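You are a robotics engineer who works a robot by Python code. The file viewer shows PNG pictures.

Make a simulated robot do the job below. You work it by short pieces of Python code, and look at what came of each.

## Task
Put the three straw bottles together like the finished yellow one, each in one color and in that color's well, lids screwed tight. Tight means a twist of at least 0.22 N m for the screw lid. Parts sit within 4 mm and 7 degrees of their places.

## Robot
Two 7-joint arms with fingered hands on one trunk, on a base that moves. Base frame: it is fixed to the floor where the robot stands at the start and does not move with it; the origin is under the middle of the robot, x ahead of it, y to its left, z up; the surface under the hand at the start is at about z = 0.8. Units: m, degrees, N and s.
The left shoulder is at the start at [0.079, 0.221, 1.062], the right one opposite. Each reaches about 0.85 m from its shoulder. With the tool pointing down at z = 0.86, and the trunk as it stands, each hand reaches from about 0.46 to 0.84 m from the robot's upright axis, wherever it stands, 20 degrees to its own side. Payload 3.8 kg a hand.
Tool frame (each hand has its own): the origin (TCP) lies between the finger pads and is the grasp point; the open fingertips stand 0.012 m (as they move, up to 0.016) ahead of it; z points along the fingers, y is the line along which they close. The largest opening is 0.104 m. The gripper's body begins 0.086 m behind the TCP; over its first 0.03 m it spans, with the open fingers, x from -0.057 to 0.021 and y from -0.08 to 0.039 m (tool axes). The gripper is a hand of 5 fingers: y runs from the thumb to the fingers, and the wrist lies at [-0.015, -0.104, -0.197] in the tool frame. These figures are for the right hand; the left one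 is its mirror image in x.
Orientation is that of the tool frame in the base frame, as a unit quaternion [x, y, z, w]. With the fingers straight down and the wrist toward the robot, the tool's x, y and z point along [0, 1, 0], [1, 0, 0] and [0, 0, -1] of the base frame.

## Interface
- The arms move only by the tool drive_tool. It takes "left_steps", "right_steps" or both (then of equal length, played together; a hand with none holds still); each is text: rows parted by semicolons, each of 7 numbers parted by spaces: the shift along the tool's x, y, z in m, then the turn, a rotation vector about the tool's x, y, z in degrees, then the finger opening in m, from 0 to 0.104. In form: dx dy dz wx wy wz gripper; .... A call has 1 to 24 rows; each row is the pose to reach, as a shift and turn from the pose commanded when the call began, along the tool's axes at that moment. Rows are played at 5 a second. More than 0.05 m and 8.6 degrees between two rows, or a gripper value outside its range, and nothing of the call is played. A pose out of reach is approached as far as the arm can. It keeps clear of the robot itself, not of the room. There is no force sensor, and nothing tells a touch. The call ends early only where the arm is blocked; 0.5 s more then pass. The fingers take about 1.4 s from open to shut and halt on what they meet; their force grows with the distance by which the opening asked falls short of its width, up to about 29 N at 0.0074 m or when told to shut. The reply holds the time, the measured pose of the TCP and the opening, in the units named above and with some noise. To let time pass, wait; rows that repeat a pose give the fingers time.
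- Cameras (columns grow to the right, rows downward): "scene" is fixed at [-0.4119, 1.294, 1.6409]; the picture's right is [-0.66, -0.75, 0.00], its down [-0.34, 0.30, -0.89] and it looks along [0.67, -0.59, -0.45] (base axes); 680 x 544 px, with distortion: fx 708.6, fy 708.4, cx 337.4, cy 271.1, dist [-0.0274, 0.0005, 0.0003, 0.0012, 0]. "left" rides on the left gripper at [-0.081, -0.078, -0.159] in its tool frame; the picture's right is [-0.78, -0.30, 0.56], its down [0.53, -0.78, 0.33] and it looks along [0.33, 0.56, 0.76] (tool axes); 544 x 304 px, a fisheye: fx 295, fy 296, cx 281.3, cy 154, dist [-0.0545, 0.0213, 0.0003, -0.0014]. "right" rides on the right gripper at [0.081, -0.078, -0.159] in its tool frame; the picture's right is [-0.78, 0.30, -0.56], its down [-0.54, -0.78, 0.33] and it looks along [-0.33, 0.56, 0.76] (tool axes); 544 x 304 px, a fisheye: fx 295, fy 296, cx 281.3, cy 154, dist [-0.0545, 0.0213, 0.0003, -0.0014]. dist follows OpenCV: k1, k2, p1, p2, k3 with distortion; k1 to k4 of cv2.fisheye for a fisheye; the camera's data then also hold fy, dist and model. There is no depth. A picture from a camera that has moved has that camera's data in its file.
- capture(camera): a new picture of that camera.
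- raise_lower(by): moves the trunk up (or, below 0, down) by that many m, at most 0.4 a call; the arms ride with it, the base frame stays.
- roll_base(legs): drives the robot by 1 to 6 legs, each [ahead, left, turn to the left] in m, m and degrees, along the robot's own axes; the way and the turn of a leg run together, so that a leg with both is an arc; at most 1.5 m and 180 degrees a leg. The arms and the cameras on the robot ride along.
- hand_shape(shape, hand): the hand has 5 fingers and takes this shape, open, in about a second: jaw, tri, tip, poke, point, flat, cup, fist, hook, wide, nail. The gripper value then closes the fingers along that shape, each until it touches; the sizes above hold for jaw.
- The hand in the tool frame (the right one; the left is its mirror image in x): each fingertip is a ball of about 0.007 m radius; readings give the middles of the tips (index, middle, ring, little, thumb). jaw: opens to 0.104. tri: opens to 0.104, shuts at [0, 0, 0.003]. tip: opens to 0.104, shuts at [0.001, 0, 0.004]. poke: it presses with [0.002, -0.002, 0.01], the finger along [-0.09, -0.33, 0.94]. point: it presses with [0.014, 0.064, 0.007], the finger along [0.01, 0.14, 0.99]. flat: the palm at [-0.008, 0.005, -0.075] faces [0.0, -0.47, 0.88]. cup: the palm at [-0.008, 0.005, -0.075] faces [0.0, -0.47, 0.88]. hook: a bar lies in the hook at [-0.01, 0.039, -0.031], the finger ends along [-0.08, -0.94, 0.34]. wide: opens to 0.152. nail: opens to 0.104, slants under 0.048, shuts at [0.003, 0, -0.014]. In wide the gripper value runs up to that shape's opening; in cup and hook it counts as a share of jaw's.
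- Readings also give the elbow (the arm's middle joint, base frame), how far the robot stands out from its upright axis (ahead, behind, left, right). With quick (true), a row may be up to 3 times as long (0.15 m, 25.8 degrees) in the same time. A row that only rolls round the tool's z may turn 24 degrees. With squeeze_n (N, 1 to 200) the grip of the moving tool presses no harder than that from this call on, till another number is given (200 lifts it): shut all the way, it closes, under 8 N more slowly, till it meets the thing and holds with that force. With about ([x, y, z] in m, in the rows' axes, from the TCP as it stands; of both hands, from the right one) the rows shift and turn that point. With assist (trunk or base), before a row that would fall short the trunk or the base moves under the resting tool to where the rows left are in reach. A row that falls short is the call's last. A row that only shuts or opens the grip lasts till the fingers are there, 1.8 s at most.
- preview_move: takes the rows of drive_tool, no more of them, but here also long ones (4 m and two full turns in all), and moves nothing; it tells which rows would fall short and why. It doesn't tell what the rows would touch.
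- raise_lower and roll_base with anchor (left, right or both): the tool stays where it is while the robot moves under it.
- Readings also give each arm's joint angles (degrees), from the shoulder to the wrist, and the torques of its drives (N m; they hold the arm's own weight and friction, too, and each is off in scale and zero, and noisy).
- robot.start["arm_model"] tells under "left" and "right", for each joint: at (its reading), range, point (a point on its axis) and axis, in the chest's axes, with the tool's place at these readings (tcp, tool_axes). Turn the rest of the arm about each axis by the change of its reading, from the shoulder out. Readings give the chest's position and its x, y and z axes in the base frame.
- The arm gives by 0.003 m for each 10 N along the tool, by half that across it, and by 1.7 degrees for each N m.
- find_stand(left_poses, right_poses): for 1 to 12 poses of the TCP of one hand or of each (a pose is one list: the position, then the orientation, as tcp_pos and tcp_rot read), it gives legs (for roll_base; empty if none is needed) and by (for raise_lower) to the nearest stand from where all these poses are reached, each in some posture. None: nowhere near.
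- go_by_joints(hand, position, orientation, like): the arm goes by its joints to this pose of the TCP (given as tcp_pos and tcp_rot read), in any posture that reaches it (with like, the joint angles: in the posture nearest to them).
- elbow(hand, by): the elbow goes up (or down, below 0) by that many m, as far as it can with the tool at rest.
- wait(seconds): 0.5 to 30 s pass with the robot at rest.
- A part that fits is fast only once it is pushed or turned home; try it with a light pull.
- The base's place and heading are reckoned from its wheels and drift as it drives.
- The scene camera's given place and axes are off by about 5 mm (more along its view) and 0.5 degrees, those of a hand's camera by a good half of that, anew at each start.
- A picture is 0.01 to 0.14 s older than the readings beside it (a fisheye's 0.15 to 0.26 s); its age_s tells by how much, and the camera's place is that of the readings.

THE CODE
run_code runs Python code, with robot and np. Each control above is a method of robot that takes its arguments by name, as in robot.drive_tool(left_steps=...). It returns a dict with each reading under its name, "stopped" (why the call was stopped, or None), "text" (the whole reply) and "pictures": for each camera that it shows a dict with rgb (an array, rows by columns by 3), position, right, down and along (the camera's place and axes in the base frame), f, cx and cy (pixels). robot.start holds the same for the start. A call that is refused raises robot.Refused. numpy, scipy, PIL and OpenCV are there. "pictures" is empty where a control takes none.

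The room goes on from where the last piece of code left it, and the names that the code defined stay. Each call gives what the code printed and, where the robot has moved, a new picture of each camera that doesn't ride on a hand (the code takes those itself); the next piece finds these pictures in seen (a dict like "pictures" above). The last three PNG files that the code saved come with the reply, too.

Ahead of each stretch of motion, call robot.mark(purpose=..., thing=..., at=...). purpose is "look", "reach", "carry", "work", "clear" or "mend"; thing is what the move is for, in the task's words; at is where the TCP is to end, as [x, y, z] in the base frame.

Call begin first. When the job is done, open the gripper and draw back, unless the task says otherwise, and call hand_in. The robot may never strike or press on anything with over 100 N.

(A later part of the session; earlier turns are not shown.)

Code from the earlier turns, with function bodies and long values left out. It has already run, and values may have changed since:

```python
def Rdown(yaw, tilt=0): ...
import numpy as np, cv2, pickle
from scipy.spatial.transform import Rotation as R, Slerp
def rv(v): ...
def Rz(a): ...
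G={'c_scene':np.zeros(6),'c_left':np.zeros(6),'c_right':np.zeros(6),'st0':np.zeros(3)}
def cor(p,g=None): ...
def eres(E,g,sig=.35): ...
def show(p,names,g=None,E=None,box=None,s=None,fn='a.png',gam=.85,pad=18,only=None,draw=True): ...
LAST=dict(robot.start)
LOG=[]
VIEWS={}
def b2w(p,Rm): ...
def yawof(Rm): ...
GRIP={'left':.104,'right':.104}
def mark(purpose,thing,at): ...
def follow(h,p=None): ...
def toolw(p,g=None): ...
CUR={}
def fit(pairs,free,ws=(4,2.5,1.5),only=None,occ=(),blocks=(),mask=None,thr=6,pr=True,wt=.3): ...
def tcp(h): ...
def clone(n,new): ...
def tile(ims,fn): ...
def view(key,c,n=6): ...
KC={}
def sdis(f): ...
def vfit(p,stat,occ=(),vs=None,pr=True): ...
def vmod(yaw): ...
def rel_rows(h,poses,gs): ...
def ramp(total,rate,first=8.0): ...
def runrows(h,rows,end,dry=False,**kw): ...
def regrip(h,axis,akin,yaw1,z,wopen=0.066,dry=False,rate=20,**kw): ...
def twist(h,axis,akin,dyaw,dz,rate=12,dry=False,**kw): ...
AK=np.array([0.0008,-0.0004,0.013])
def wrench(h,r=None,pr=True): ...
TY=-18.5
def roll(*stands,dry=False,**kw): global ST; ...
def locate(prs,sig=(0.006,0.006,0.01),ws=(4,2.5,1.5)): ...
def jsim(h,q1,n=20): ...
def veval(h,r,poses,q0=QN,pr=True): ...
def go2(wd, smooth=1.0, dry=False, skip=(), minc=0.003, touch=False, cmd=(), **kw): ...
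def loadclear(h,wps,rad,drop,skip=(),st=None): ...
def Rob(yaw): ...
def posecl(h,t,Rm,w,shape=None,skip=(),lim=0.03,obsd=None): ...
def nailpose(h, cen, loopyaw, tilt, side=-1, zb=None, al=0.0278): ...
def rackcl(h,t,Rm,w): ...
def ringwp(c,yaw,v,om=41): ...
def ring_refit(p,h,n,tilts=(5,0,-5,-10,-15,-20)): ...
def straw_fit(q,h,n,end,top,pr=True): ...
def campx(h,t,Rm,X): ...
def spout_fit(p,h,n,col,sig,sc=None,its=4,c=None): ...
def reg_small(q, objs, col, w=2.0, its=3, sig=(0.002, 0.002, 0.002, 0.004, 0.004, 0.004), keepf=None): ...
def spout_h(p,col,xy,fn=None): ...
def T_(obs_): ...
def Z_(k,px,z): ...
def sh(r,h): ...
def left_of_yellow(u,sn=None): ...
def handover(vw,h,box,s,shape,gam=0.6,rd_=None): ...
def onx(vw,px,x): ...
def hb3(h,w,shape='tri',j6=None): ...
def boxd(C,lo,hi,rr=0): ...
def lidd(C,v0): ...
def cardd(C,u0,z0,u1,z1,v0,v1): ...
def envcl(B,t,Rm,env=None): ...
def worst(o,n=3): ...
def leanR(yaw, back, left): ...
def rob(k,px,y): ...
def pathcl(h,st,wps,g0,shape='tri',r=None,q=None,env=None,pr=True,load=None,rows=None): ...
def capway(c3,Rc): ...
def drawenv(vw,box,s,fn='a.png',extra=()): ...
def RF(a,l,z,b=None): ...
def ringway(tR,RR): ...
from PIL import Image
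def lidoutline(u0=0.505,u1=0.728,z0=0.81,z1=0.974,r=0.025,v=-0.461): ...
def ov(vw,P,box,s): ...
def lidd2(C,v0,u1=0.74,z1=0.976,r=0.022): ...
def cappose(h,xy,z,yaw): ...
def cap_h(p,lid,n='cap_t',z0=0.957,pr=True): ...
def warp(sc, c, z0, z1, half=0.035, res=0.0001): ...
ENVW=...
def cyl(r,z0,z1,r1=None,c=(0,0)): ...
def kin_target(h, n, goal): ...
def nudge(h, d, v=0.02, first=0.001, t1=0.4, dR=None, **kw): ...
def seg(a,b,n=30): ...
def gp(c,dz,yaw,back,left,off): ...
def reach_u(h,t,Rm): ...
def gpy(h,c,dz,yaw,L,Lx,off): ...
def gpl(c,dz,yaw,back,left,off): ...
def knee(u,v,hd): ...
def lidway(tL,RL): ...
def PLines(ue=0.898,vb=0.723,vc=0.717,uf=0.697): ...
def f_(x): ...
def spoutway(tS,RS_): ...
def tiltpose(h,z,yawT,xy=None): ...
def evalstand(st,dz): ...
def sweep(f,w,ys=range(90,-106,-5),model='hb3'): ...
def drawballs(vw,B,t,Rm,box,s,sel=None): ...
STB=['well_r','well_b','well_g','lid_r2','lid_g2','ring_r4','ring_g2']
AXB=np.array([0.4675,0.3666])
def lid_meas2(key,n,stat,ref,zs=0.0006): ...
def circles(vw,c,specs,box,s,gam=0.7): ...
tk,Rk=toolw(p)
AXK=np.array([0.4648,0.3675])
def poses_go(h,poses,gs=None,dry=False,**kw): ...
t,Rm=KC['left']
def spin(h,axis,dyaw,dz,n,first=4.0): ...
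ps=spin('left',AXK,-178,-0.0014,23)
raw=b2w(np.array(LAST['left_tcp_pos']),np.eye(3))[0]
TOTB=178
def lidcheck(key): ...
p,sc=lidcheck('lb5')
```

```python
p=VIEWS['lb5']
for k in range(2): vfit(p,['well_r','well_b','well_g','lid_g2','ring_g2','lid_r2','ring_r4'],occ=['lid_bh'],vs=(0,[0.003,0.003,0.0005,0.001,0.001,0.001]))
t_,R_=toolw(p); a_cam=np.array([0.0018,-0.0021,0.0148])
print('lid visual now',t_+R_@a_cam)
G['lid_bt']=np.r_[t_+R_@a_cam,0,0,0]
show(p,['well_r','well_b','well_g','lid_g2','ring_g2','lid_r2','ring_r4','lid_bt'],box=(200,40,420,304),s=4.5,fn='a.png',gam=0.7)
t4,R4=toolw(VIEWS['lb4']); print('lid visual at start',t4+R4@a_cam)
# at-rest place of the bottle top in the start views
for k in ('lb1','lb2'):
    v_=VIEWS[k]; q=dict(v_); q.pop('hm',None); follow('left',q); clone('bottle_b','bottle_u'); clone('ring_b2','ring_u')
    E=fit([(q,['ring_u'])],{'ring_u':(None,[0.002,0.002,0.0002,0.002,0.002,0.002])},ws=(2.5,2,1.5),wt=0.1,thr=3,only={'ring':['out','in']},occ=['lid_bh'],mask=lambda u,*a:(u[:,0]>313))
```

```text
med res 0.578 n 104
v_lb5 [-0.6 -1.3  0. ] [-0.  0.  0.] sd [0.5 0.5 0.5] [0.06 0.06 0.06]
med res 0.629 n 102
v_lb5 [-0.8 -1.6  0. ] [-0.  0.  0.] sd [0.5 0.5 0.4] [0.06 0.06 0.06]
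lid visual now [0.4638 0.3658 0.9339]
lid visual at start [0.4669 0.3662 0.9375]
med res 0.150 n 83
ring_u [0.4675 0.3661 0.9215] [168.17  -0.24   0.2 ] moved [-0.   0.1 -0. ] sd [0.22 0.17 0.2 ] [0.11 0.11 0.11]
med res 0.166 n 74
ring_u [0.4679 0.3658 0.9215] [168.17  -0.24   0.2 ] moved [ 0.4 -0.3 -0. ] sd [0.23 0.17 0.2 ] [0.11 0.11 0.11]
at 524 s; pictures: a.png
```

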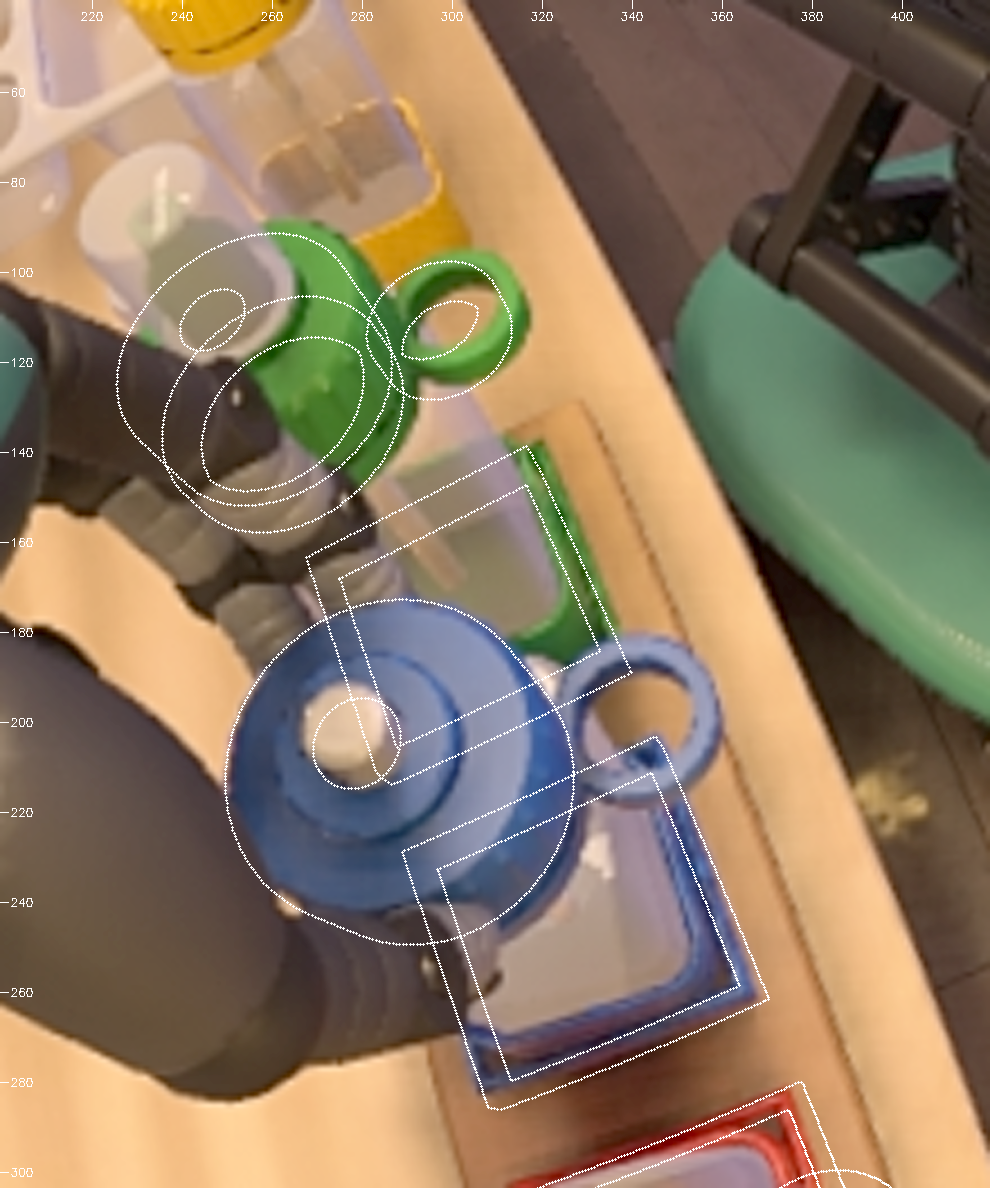

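```python
def vfit2(p,stat,occ=(),init=None):
    if init is not None: G[p['vk']]=np.r_[init,0,0,0,0]
    for ws in ((7,5,4),(4,2.5,1.5)):
        E=fit([(p,stat)],{p['vk']:(0,[0.004,0.004,0.0006,0.002,0.002,0.002])},ws=ws,wt=0.1,occ=list(occ),pr=ws[0]==4)
    return E
follow('left',p)
ST3=['well_r','well_b','well_g','lid_g2','ring_g2','lid_r2','ring_r4']
E=vfit2(p,ST3,['lid_bh'],init=[0.002,0.0005])
t_,R_=toolw(p); print('lid visual now',t_+R_@a_cam)
G['lid_bt']=np.r_[t_+R_@a_cam,0,0,0]
clone('ring_b2','ring_u'); G['ring_u'][:2]=G['lid_bt'][:2]
q=dict(p); q.pop('hm')
E2=fit([(q,['ring_u'])],{'ring_u':(None,[0.0005,0.0005,0.0002,0.2,0.002,0.002])},ws=(5,3,2,1.5),wt=0.1,thr=3,only={'ring':['lout','lin']},occ=['lid_bt'])
show(p,ST3+['lid_bt','ring_u'],E=E+E2,box=(200,40,420,304),s=4.5,fn='a.png',gam=0.7)
```

```text
med res 0.195 n 186
v_lb5 [ 3.5 -2.7 -0.2] [ 0.01 -0.    0.01] sd [0.5 0.6 0.4] [0.1  0.1  0.11]
lid visual now [0.4681 0.3647 0.9337]
med res 0.371 n 81
ring_u [0.4685 0.3646 0.9215] [163.53  -0.25   0.2 ] moved [ 0.3 -0.1  0. ] sd [0.22 0.48 0.2 ] [0.87 0.11 0.11]
at 524 s; pictures: a.png
```

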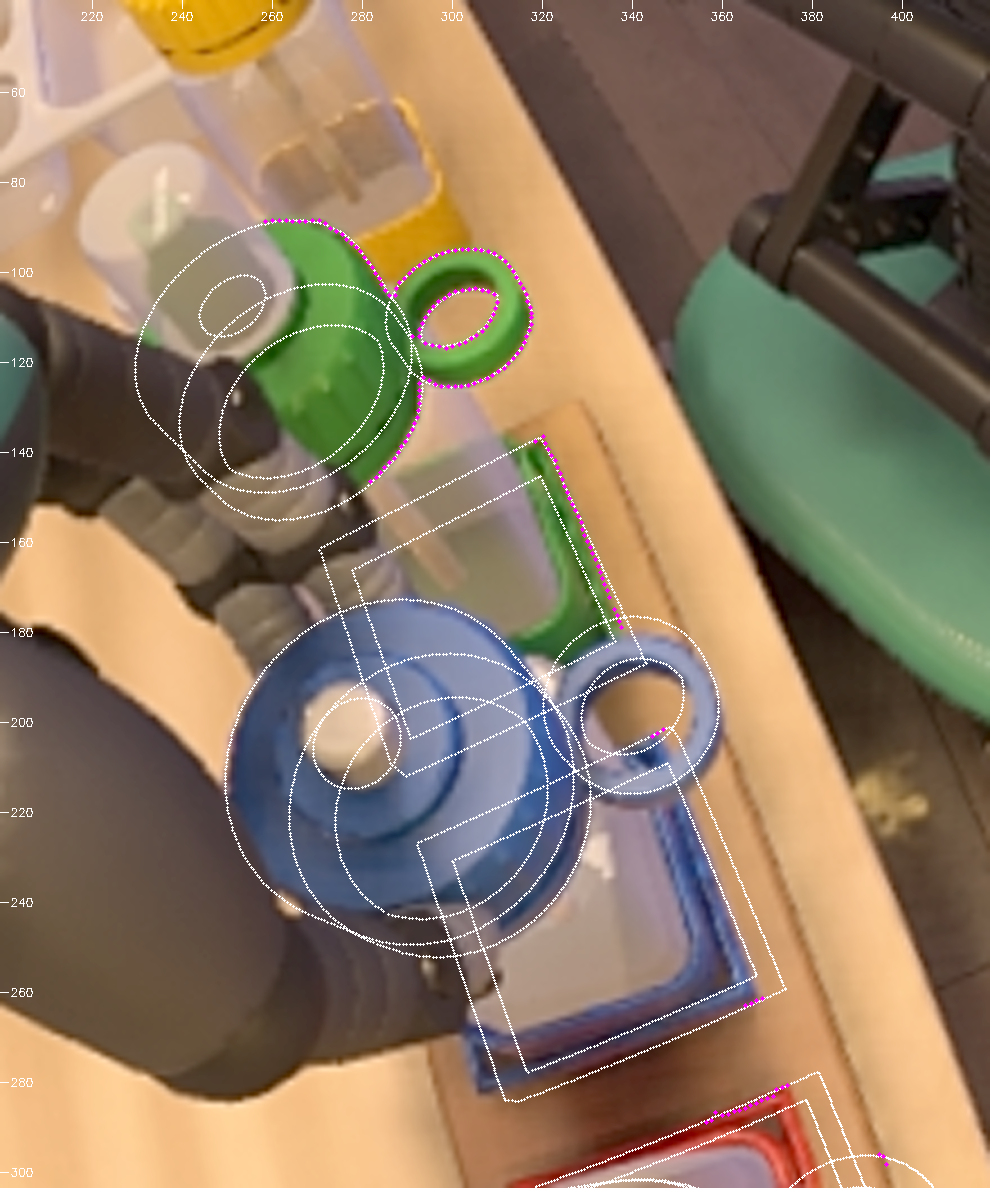

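```python
sc=view('slb5b','scene',16); s0=VIEWS['scg5']
box=(320,260,480,385)
def crop(v,box,s): return Image.fromarray((255*(v['rgb']/255.)**0.75).astype('uint8')).crop(box).resize(((box[2]-box[0])*s,(box[3]-box[1])*s),Image.BICUBIC)
a,b=crop(s0,box,6),crop(sc,box,6)
an=np.array(a.convert('L')); bn=np.array(b.convert('L'))
big=Image.new('RGB',(960*2,750)); big.paste(b,(0,0)); big.paste(Image.fromarray(np.dstack([an,bn,bn])),(960,0)); big.save('b.png')
p=view('lb5c','left',12); follow('left',p); p.pop('hm')
G[p['vk']]=np.zeros(6)
show(p,ST3,box=(200,40,420,304),s=4.5,fn='a.png',gam=0.7)
print(toolw(p)[0],np.degrees(toolw(p)[1][:2,2]),LAST['left_tcp_rot'],LAST['robot x, y, heading'])
print([ (x['clock'],x['robot x, y, heading'],x['chest position']) for x in LOG[-8:]])
```

```text
[0.4652 0.3649 0.9487] [-11.4058   3.6147] [0.982, -0.16, -0.104, -0.017] [-0.0031, 0.1197, 0.6]
[(503.6, [0.323, 0.9311, 18.1], [0.343, 0.9366, 1.1245]), (510.0, [-0.0032, 0.1195, 0.5], [0.0179, 0.1176, 1.1253]), (512.9, [-0.0031, 0.1197, 0.5], [0.0171, 0.1177, 1.1294]), (514.4, [-0.0031, 0.1197, 0.5], [0.0171, 0.1178, 1.1294]), (516.3, [-0.0031, 0.1197, 0.6], [0.0169, 0.1191, 1.1276]), (517.9, [-0.0031, 0.1197, 0.6], [0.0179, 0.119, 1.1281]), (518.7, [-0.0031, 0.1197, 0.5], [0.0176, 0.1188, 1.1282]), (523.7, [-0.0031, 0.1197, 0.6], [0.0201, 0.1169, 1.1215])]
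at 524 s; pictures: b.png, a.png
```

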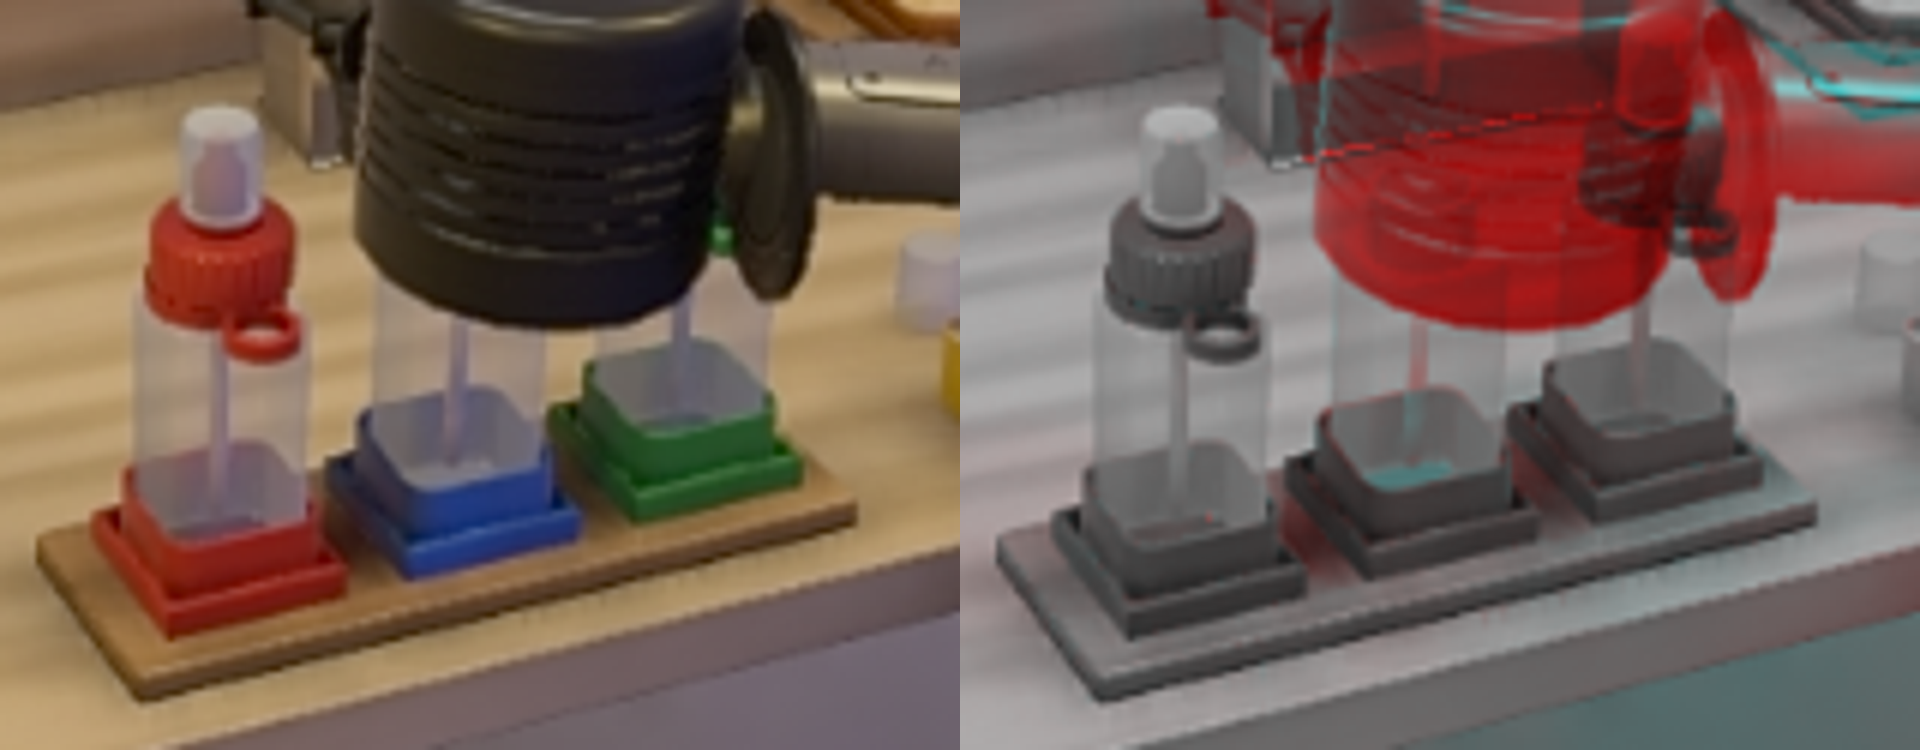

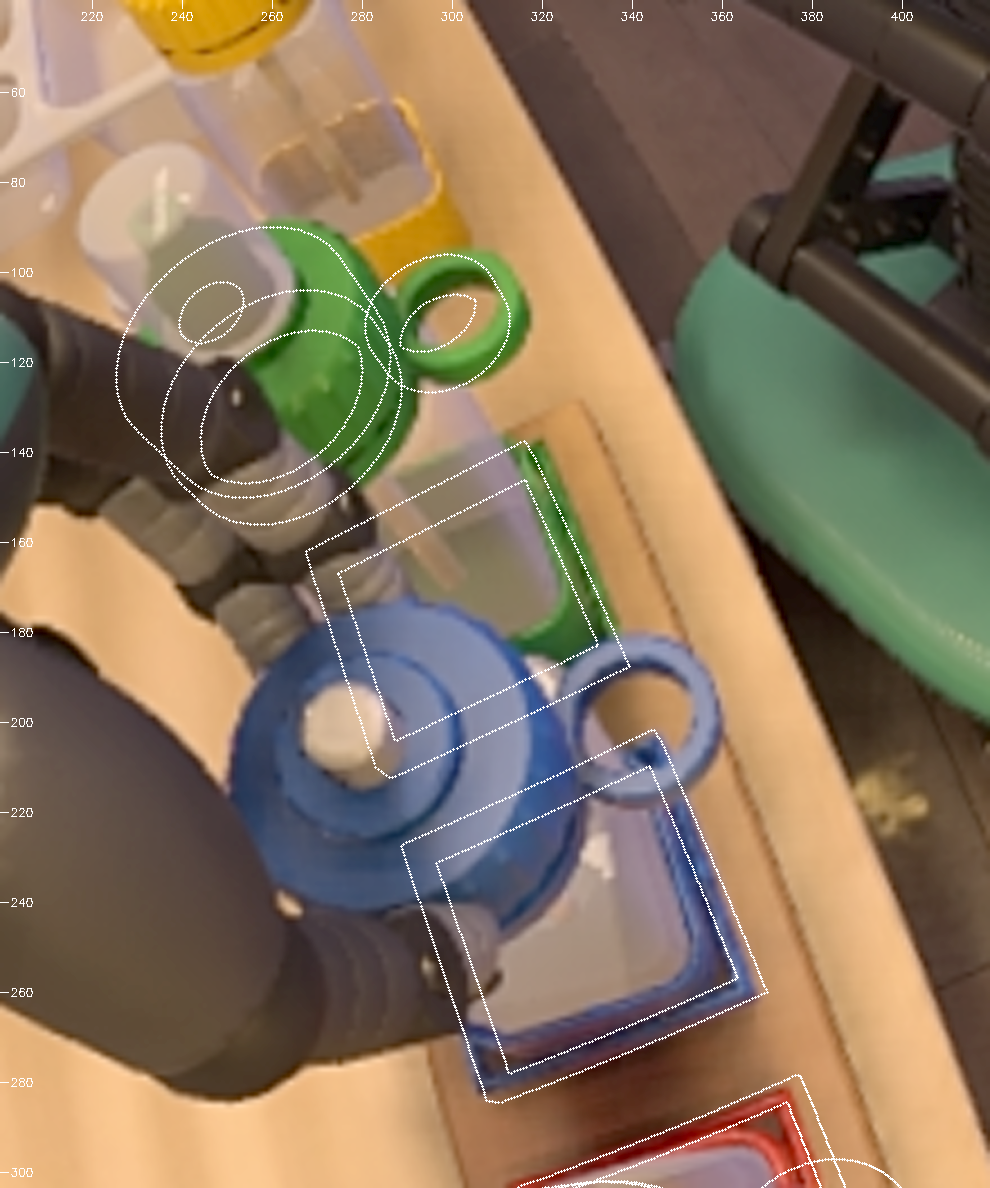

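```python
p=view('lb5d','left',12); follow('left',p); print(p.get('age_s'))
print(sdis(cor))
best=None
for a0 in (-0.045,0.045):
    # turn about the lid's axis
    cpos=np.array(p['position']); 
    G[p['vk']]=np.zeros(6); c0=np.array(cor(p)['position']); ax=np.r_[AXK,c0[2]]
    G[p['vk']]=np.r_[Rz(np.degrees(a0))@(c0-ax)+ax-c0,0,0,a0]
    g0=G[p['vk']].copy()
    E=fit([(p,ST3)],{p['vk']:(None,[0.003,0.003,0.0006,0.002,0.002,0.02])},ws=(5,4,2.5,1.5),wt=0.1,occ=['lid_bh'])
    sc_=(np.abs(eres(E,G))<1).sum(); print(a0,len(E),sc_)
    if best is None or sc_>best[0]: best=(sc_,G[p['vk']].copy(),E)
G[p['vk']]=best[1]; E=best[2]
t_,R_=toolw(p); print('lid visual now',t_+R_@a_cam,'yaw',np.degrees(np.arctan2(R_[1,1],R_[0,1])))
G['lid_bt']=np.r_[t_+R_@a_cam,0,0,0]
clone('ring_b2','ring_u'); G['ring_u'][:2]=G['lid_bt'][:2]
q=dict(p); q.pop('hm')
E2=fit([(q,['ring_u'])],{'ring_u':(None,[0.0005,0.0005,0.0002,0.2,0.002,0.002])},ws=(5,3,2,1.5),wt=0.1,thr=3,only={'ring':['lout','lin']},occ=['lid_bt'])
show(p,ST3+['lid_bt','ring_u'],E=E+E2,box=(200,40,420,304),s=4.5,fn='a.png',gam=0.7)
```

```text
0.17
g COPY:1 TO_BOOL: POP_JUMP_IF_TRUE:to L1 POP_TOP: G ->g dict p call1 STORE_FAST_LOAD_FAST:q, p .get|self #'Rn' call1 ->Rn Rn POP_JUMP_IF_NOT_NONE:to L2 Rof p call1 COPY:1 STORE_FAST_LOAD_FAST:Rn, p #'Rn' STORE_SUBSCR: g #'c_' p #'cam' [] op+ [] ->c rv c #3 #None BINARY_SLICE: call1 Rn op@ STORE_FAST_LOAD_FAST:Rt, p #'position' [] Rn .T c #None #3 BINARY_SLICE: op@ op+ ->pos p #'cam' [] #'scene' COMPARE_OP:bool(!=) POP_JUMP_IF_FALSE:to L3 stT p .get|self #'st' #'st0' call2 g call2 UNPACK_SEQUENCE:2 STORE_FAST_STORE_FAST:Rm, t LOAD_FAST_LOAD_FAST:Rm, pos op@ t op+ STORE_FAST_LOAD_FAST:pos, Rt Rm .T op@ ->Rt #'vk' p CONTAINS_OP:0 POP_JUMP_IF_FALSE:to L4 p #'vk' [] g CONTAINS_OP:0 POP_JUMP_IF_FALSE:to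 L4 LOAD_FAST_LOAD_FAST:g, p #'vk' [] [] STORE_FAST_LOAD_FAST:c, pos c #None #3 BINARY_SLICE: op+ ->pos rv c #3 #None BINARY_SLICE: call1 Rt op@ ->Rt LOAD_FAST_LOAD_FAST:pos, q #'position' STORE_SUBSCR: Rt UNPACK_SEQUENCE:3 q #'right' STORE_SUBSCR: q #'down' STORE_SUBSCR: q #'along' STORE_SUBSCR: LOAD_FAST_LOAD_FAST:Rt, q #'Rt' STORE_SUBSCR: q RETURN_VALUE:
med res 0.332 n 196
v_lb5d [ 4.2 -3.8  0.1] [-0.03  0.   -1.93] sd [0.5 0.6 0.4] [0.11 0.11 0.1 ]
-0.045 8 100
med res 0.390 n 269
v_lb5d [ 2.6 -0.7  0.1] [0.09 0.1  2.19] sd [0.5 0.6 0.4] [0.11 0.11 0.1 ]
0.045 8 125
lid visual now [0.4662 0.3673 0.9336] yaw -105.85326398653828
med res 0.399 n 82
ring_u [0.4664 0.3673 0.9215] [165.84  -0.25   0.2 ] moved [ 0.2 -0.   0. ] sd [0.21 0.48 0.2 ] [0.87 0.11 0.11]
at 524 s; pictures: a.png
```

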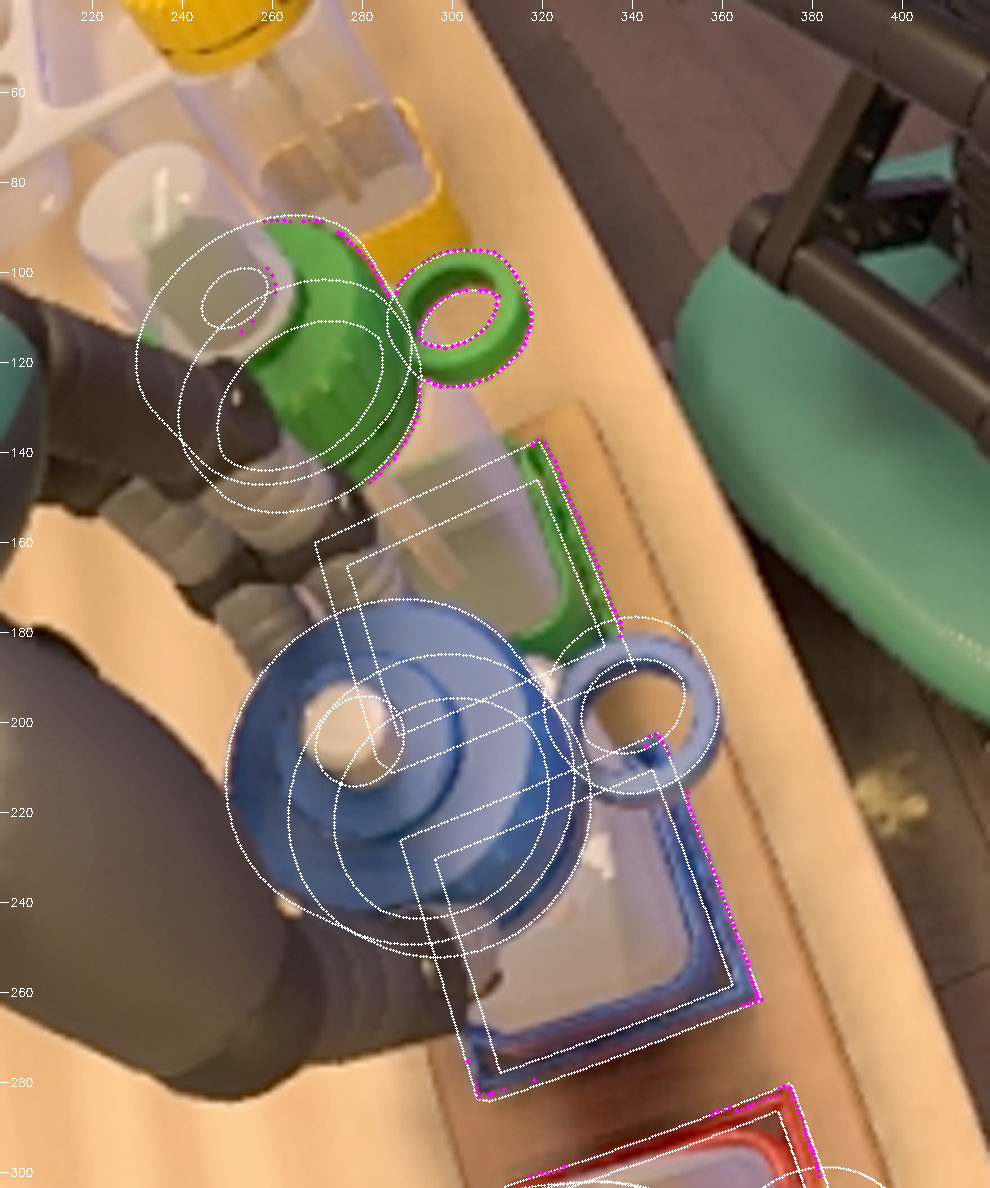

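```python
AXK=np.array([0.4651,0.3671])
print(sdis(ramp))
t0,R0=KC['left']; y0=yawof(R0); YA=TY+89.0
print(y0,YA)
def regrip_tilted(h,axis,akin,yaw1,z,w=0.06,dry=False):
    t0,R0=KC[h]; y0=yawof(R0); tm=np.r_[axis,z]
    dv=R.from_matrix(R0@Rdown(y0).T).as_rotvec()
    poses=[(t0,R0)]
    for f,dy in ((0.5,4.0),(1.0,9.0)):
        poses.append((t0+(tm-t0)*f,Rz(dy)@rv(dv*(1-f))@Rdown(y0)))
    for y in y0+9+ramp(yaw1-y0-9,20)[:-1]: poses.append((tm,Rdown(y)))
    te=tm-Rdown(yaw1)@np.r_[akin[:2],0]
    poses+=[(te,Rdown(yaw1))]*2
    return poses,[w]*(len(poses)-1)+[0.0]
ps,gs=regrip_tilted('left',AXK,AK,YA,0.9462)
rows=rel_rows('left',ps,gs); print(rows.round(3))
print(min(worst(envcl(hb3('left',0.06,'tri'),t_+[0.0019,-0.001,0.0],R_,ENVW),1) for t_,R_ in ps))
poses_go('left',ps,gs,dry=True)
```

```text
abs total call1 ->a np .sign|self total call1 ->s a #2 first op* COMPARE_OP:bool(<=) POP_JUMP_IF_FALSE:to L1 int np .ceil|self LOAD_FAST_LOAD_FAST:a, first op/ call1 call1 STORE_FAST_LOAD_FAST:N, total np .arange|self #1 N #1 op+ call2 op* N op/ RETURN_VALUE: int np .ceil|self a #2 first op* op- rate op/ call1 call1 ->N a #2 first op* op- N op/ first #0.8 op* COMPARE_OP:bool(>=) POP_JUMP_IF_FALSE:to L2 s np .cumsum|self first BUILD_LIST:1 a #2 first op* op- N op/ BUILD_LIST:1 N op* op+ first BUILD_LIST:1 op+ call1 op* RETURN_VALUE: total np .arange|self #1 N #3 op+ call2 op* N #2 op+ op/ RETURN_VALUE:
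-107.91541063841152 70.5
[[   0.       0.       0.       0.       0.       0.       0.06 ]
 [  -0.      -0.001    0.      -0.787    6.107   -3.935    0.06 ]
 [  -0.      -0.002    0.001   -1.258   12.201   -8.934    0.06 ]
 [  -0.      -0.002    0.001   -2.112   12.116  -16.903    0.06 ]
 [  -0.      -0.002    0.001   -4.154   11.746  -36.005    0.06 ]
 [  -0.      -0.002    0.001   -6.19    11.137  -55.104    0.06 ]
 [  -0.      -0.002    0.001   -8.219   10.276  -74.198    0.06 ]
 [  -0.      -0.002    0.001  -10.24     9.142  -93.283    0.06 ]
 [  -0.      -0.002    0.001  -12.253    7.707 -112.358    0.06 ]
 [  -0.      -0.002    0.001  -14.256    5.929 -131.417    0.06 ]
 [  -0.      -0.002    0.001  -16.247    3.749 -150.453    0.06 ]
 [  -0.      -0.002    0.001  -18.222    1.084 -169.458    0.06 ]
 [   0.      -0.002    0.     -19.04    -0.198 -177.374    0.06 ]
 [   0.      -0.002    0.     -19.04    -0.198 -177.374    0.   ]]
[(5, 'bottle_g_lid', 'finger')]
14 every row is in reach
at 524 s; pictures: scene
```

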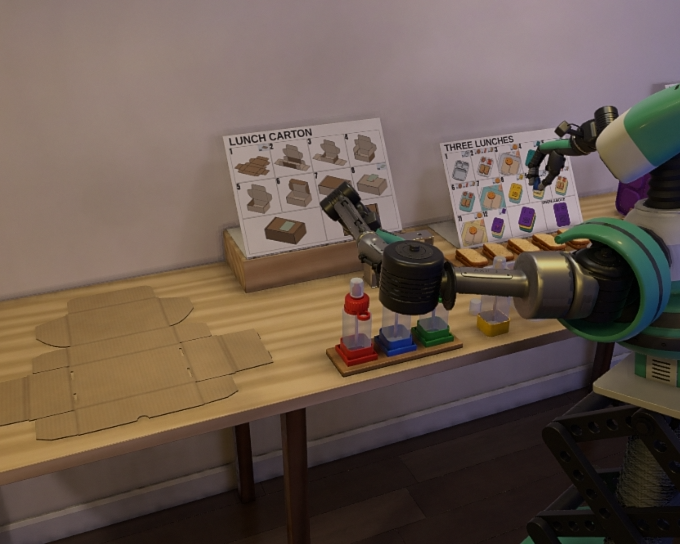

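```python
mark('work','blue lid',ps[-1][0])
r=poses_go('left',ps,gs)
wrench('left')
p=view('lb6','left',6); follow('left',p)
E=vfit2(p,ST3,['lid_bh'])
G['lid_bt']=np.r_[AXB,0.934,0,0,0]
E=fit([(p,['lid_bt'])],{'lid_bt':(None,[0.003,0.003,0.001,0,0.01,0.01])},ws=(4,3,2,1.2),wt=0.1,only={'lid':['out']})
t_,R_=toolw(p); print('lid in tool',R_.T@(G['lid_bt'][:3]-t_))
show(p,['lid_bt','ring_b2','well_b','well_r','lid_r2'],E=E,box=(200,90,400,300),s=5,fn='a.png',gam=0.7)
```

```text
left t=529.0 tcp [0.4657 0.3679 0.9461] yaw 70.78 tilt [0.12 0.14] grip 0.04 q [115.2, 50.5, -103.0, 118.8, 71.5, -110.9, 132.4] tq [12.49, -1.45, 6.56, -0.87, -0.57, -0.49, 0.04]
   actual-cmd mm [-0.2  0.7 -0.1] deg [ 0.14 -0.12  0.28] stopped None tips [[-0.0092, 0.0269, 0.0033], [0.0082, 0.0266, 0.004], [0.0247, -0.0074, -0.0567], [0.0354, -0.0074, -0.0636], [-0.0005, -0.0293, 0.0036]]
F [-0.1  0.2  0.9] M [-0.09  0.05 -0.04] sdMz 0.10 d [-0.77 -0.06 -0.17  0.04 -0.02  0.01  0.04]
med res 0.174 n 343
v_lb6 [ 1.2 -1.6  0.5] [0.   0.01 0.05] sd [0.4 0.4 0.4] [0.08 0.08 0.07]
med res 0.186 n 31
lid_bt [0.4675 0.3658 0.9339] [ 0.    0.   -0.01] moved [ 0.  -0.8 -0.1] sd [0.32 0.92 0.94] [0.   0.57 0.56]
lid in tool [-0.0007 -0.0003  0.0127]
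at 529 s; pictures: scene, a.png
```

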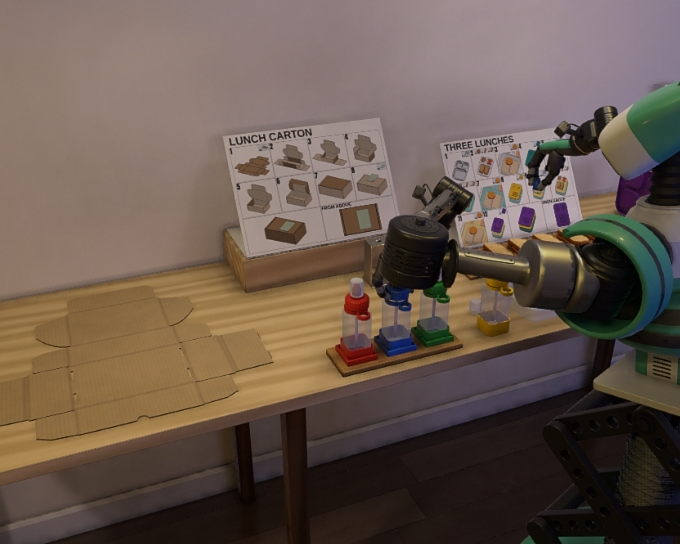

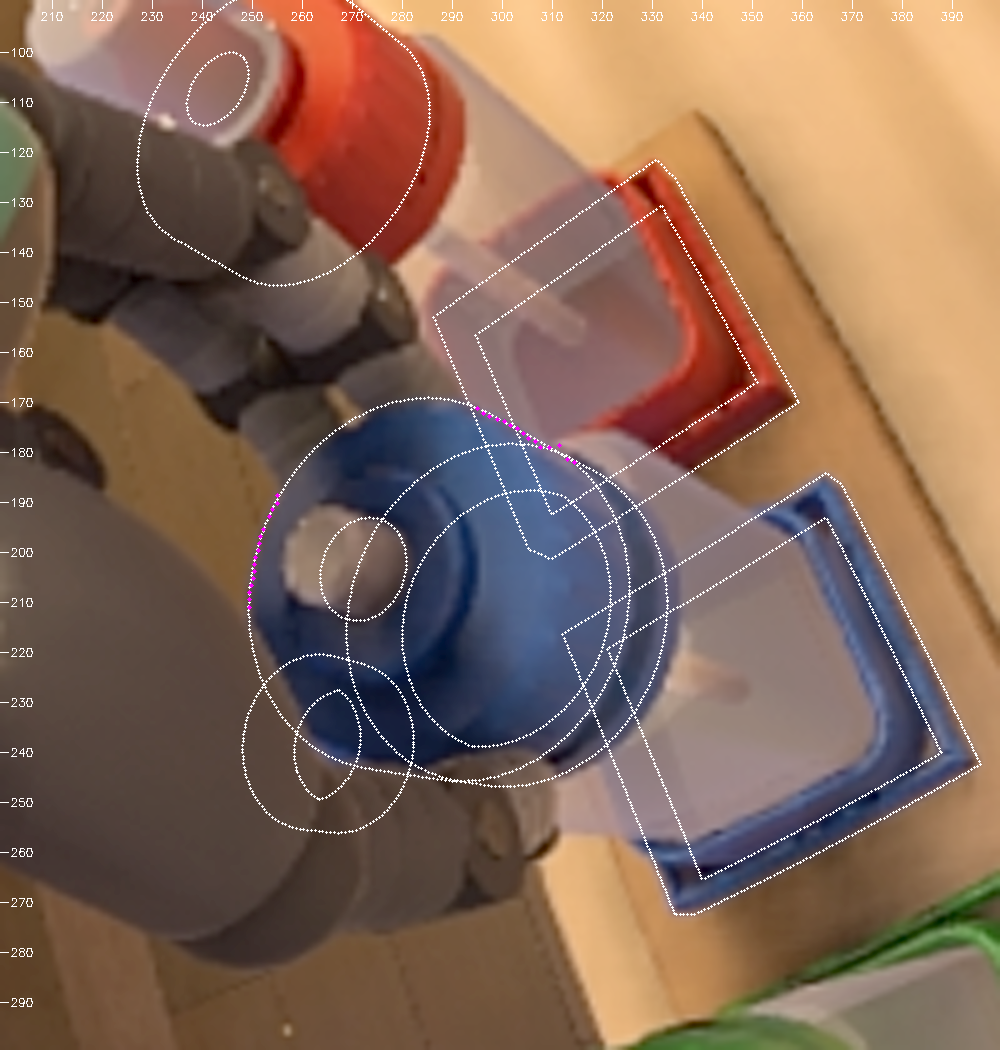

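```python
mark('work','blue lid',np.r_[AXK,0.9446])
r=twist('left',AXK,AK,-193,-0.0016); 
if r is not None:
    TOTB+=193; wrench('left')
    r=regrip('left',AXK,AK,YA,0.9450,wopen=0.06)
    if r is not None:
        wrench('left')
        r=twist('left',AXK,AK,-193,-0.0015)
        if r is not None: TOTB+=193; wrench('left')
print(TOTB)
p=view('lb7','left',6); sc=view('slb7','scene',8)
a=show(p,[],box=(200,90,400,300),s=4,fn='a.png',gam=0.7,draw=False); b=show(sc,[],box=(340,255,455,370),s=7,fn='a.png',draw=False); tile([a,b],'a.png')
```

```text
left t=533.1 tcp [0.4635 0.3664 0.9459] yaw -122.49 tilt [ 0.25 -0.02] grip 0.0372 q [110.4, 57.3, -100.5, 88.5, 132.6, -90.6, -93.6] tq [11.86, -1.52, 7.1, -0.54, 0.52, -0.18, -0.01]
   actual-cmd mm [-0.7 -0.8  1.3] deg [-0.02 -0.25  0.01] stopped None tips [[-0.0088, 0.0263, 0.0045], [0.0085, 0.0245, 0.0026], [0.0251, -0.0045, -0.0651], [0.0371, -0.0062, -0.0701], [-0.0005, -0.0293, 0.0037]]
F [0.  0.  0.7] M [-0.05 -0.11  0.1 ] sdMz 0.10 d [-2.14 -0.1   0.01  0.08 -0.09 -0.18 -0.01]
left t=538.0 tcp [0.4671 0.3656 0.9449] yaw 70.76 tilt [-0.07  0.05] grip 0.0413 q [120.0, 49.3, -109.0, 118.3, 73.9, -107.4, 133.3] tq [12.56, -1.73, 6.56, -1.26, -0.61, -0.51, 0.04]
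   actual-cmd mm [ 1.1 -1.6 -0.1] deg [0.05 0.07 0.26] stopped None tips [[-0.0088, 0.0271, 0.0034], [0.0092, 0.0273, 0.0045], [0.0253, -0.0065, -0.0581], [0.0365, -0.0079, -0.0641], [0.0002, -0.0288, 0.0037]]
F [-0.5  0.3  0.7] M [-0.12 -0.   -0.07] sdMz 0.10 d [-0.77 -0.09 -0.08 -0.09 -0.06 -0.    0.04]
left t=542.2 tcp [0.4638 0.3672 0.9445] yaw -122.50 tilt [ 0.07 -0.28] grip 0.0391 q [112.7, 56.7, -104.8, 87.9, 134.4, -89.3, -95.4] tq [12.65, -2.09, 6.44, -0.45, 0.59, -0.23, 0.05]
   actual-cmd mm [-0.4 -0.   1. ] deg [-0.28 -0.07 -0.  ] stopped None tips [[-0.0082, 0.0261, 0.0037], [0.0083, 0.0249, 0.0041], [0.0247, -0.0049, -0.0643], [0.037, -0.0048, -0.0698], [0.0002, -0.0288, 0.0037]]
F [0.6 0.6 1.6] M [-0.08 -0.15  0.07] sdMz 0.10 d [-1.47 -0.44 -0.6   0.34 -0.02 -0.21  0.05]
564
at 542 s; pictures: scene, a.png
```

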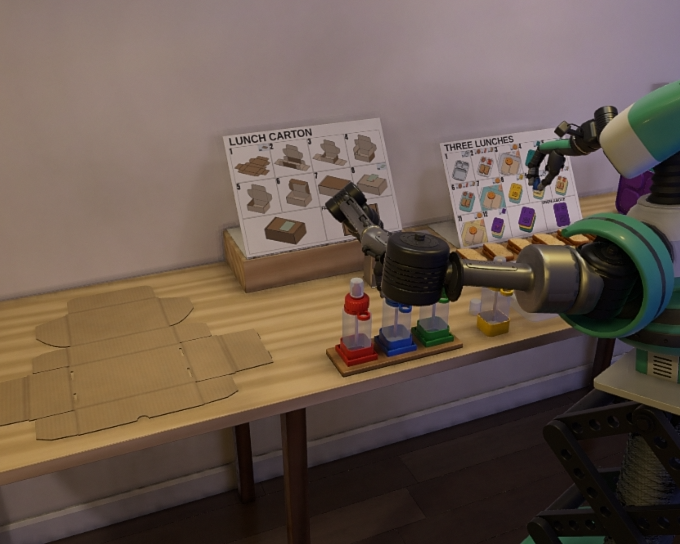

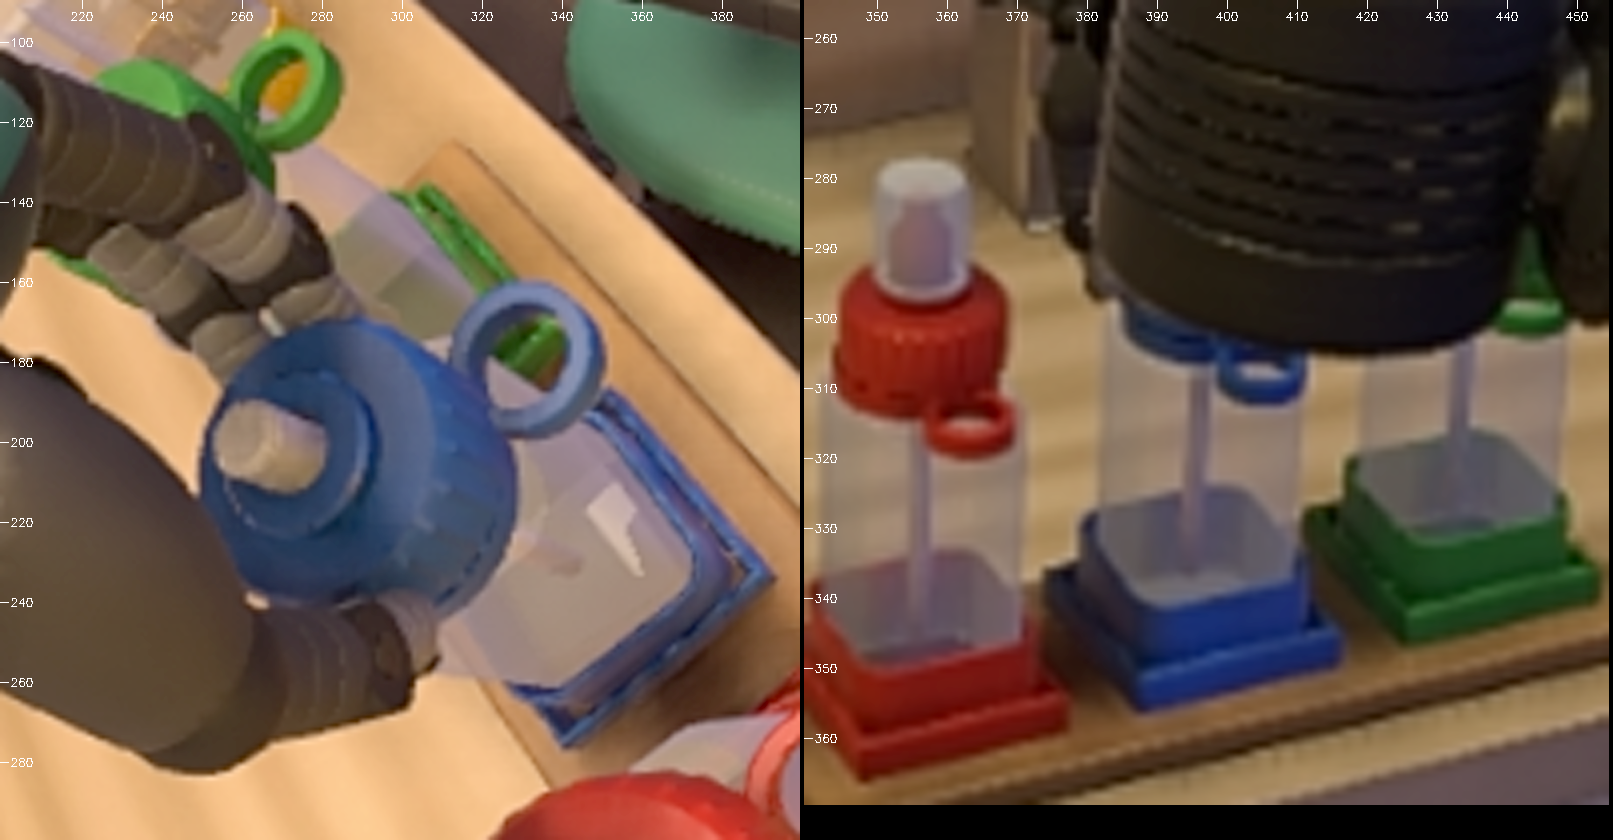

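```python
def vfit3(p,stat,occ=(),a0=0.0):
    G[p['vk']]=np.zeros(6); c0=np.array(cor(p)['position']); ax=np.r_[AXK,c0[2]]
    G[p['vk']]=np.r_[Rz(np.degrees(a0))@(c0-ax)+ax-c0+[0.001,-0.001,0],0,0,a0]
    for k in range(2): E=fit([(p,stat)],{p['vk']:(None,[0.003,0.003,0.0006,0.002,0.002,0.02])},ws=(5,4,2.5,1.5),wt=0.1,occ=list(occ),pr=k==1)
    return E
G['lid_bt']=np.r_[AXB,0.9315,0,0,0]
E=vfit3(p,ST3,['lid_bt'],0.015)
q=dict(p); q.pop('hm')
E1=fit([(p,['lid_bt'])],{'lid_bt':(None,[0.003,0.003,0.001,0,0.01,0.01])},ws=(4,3,2,1.2),wt=0.1,only={'lid':['out']})
clone('ring_b2','ring_u'); G['ring_u'][:2]=G['lid_bt'][:2]; G['ring_u'][3]=np.radians(166)
E2=fit([(q,['ring_u'])],{'ring_u':(None,[0.0007,0.0007,0.0003,0.2,0.002,0.002])},ws=(6,4,3,2,1.5),wt=0.1,thr=3,only={'ring':['lout','lin']},occ=['lid_bt'])
show(p,ST3+['lid_bt','ring_u','boot_b2'],E=E+E1+E2,box=(200,80,420,304),s=5,fn='a.png',gam=0.7)
ims=[crop(VIEWS[k],(370,305,425,370),9) for k in ('scg5','slb3','slb5b','slb7')]
big=Image.new('RGB',(495*4,585))
for i,im in enumerate(ims): big.paste(im,(495*i,0))
big.save('b.png')
```

```text
med res 0.246 n 455
v_lb7 [ 0.5  0.8 -0.4] [-0.04  0.1   0.05] sd [0.3 0.3 0.3] [0.08 0.07 0.06]
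med res 0.183 n 29
lid_bt [0.4636 0.3672 0.9314] [ 0.    0.   -0.07] moved [-3.9  0.6 -0.1] sd [0.26 0.96 0.94] [0.   0.57 0.56]
med res 0.415 n 108
ring_u [0.4653 0.3666 0.9215] [159.77  -0.24   0.2 ] moved [ 1.7 -0.6  0. ] sd [0.28 0.65 0.29] [1.18 0.11 0.11]
at 542 s; pictures: a.png, b.png
```

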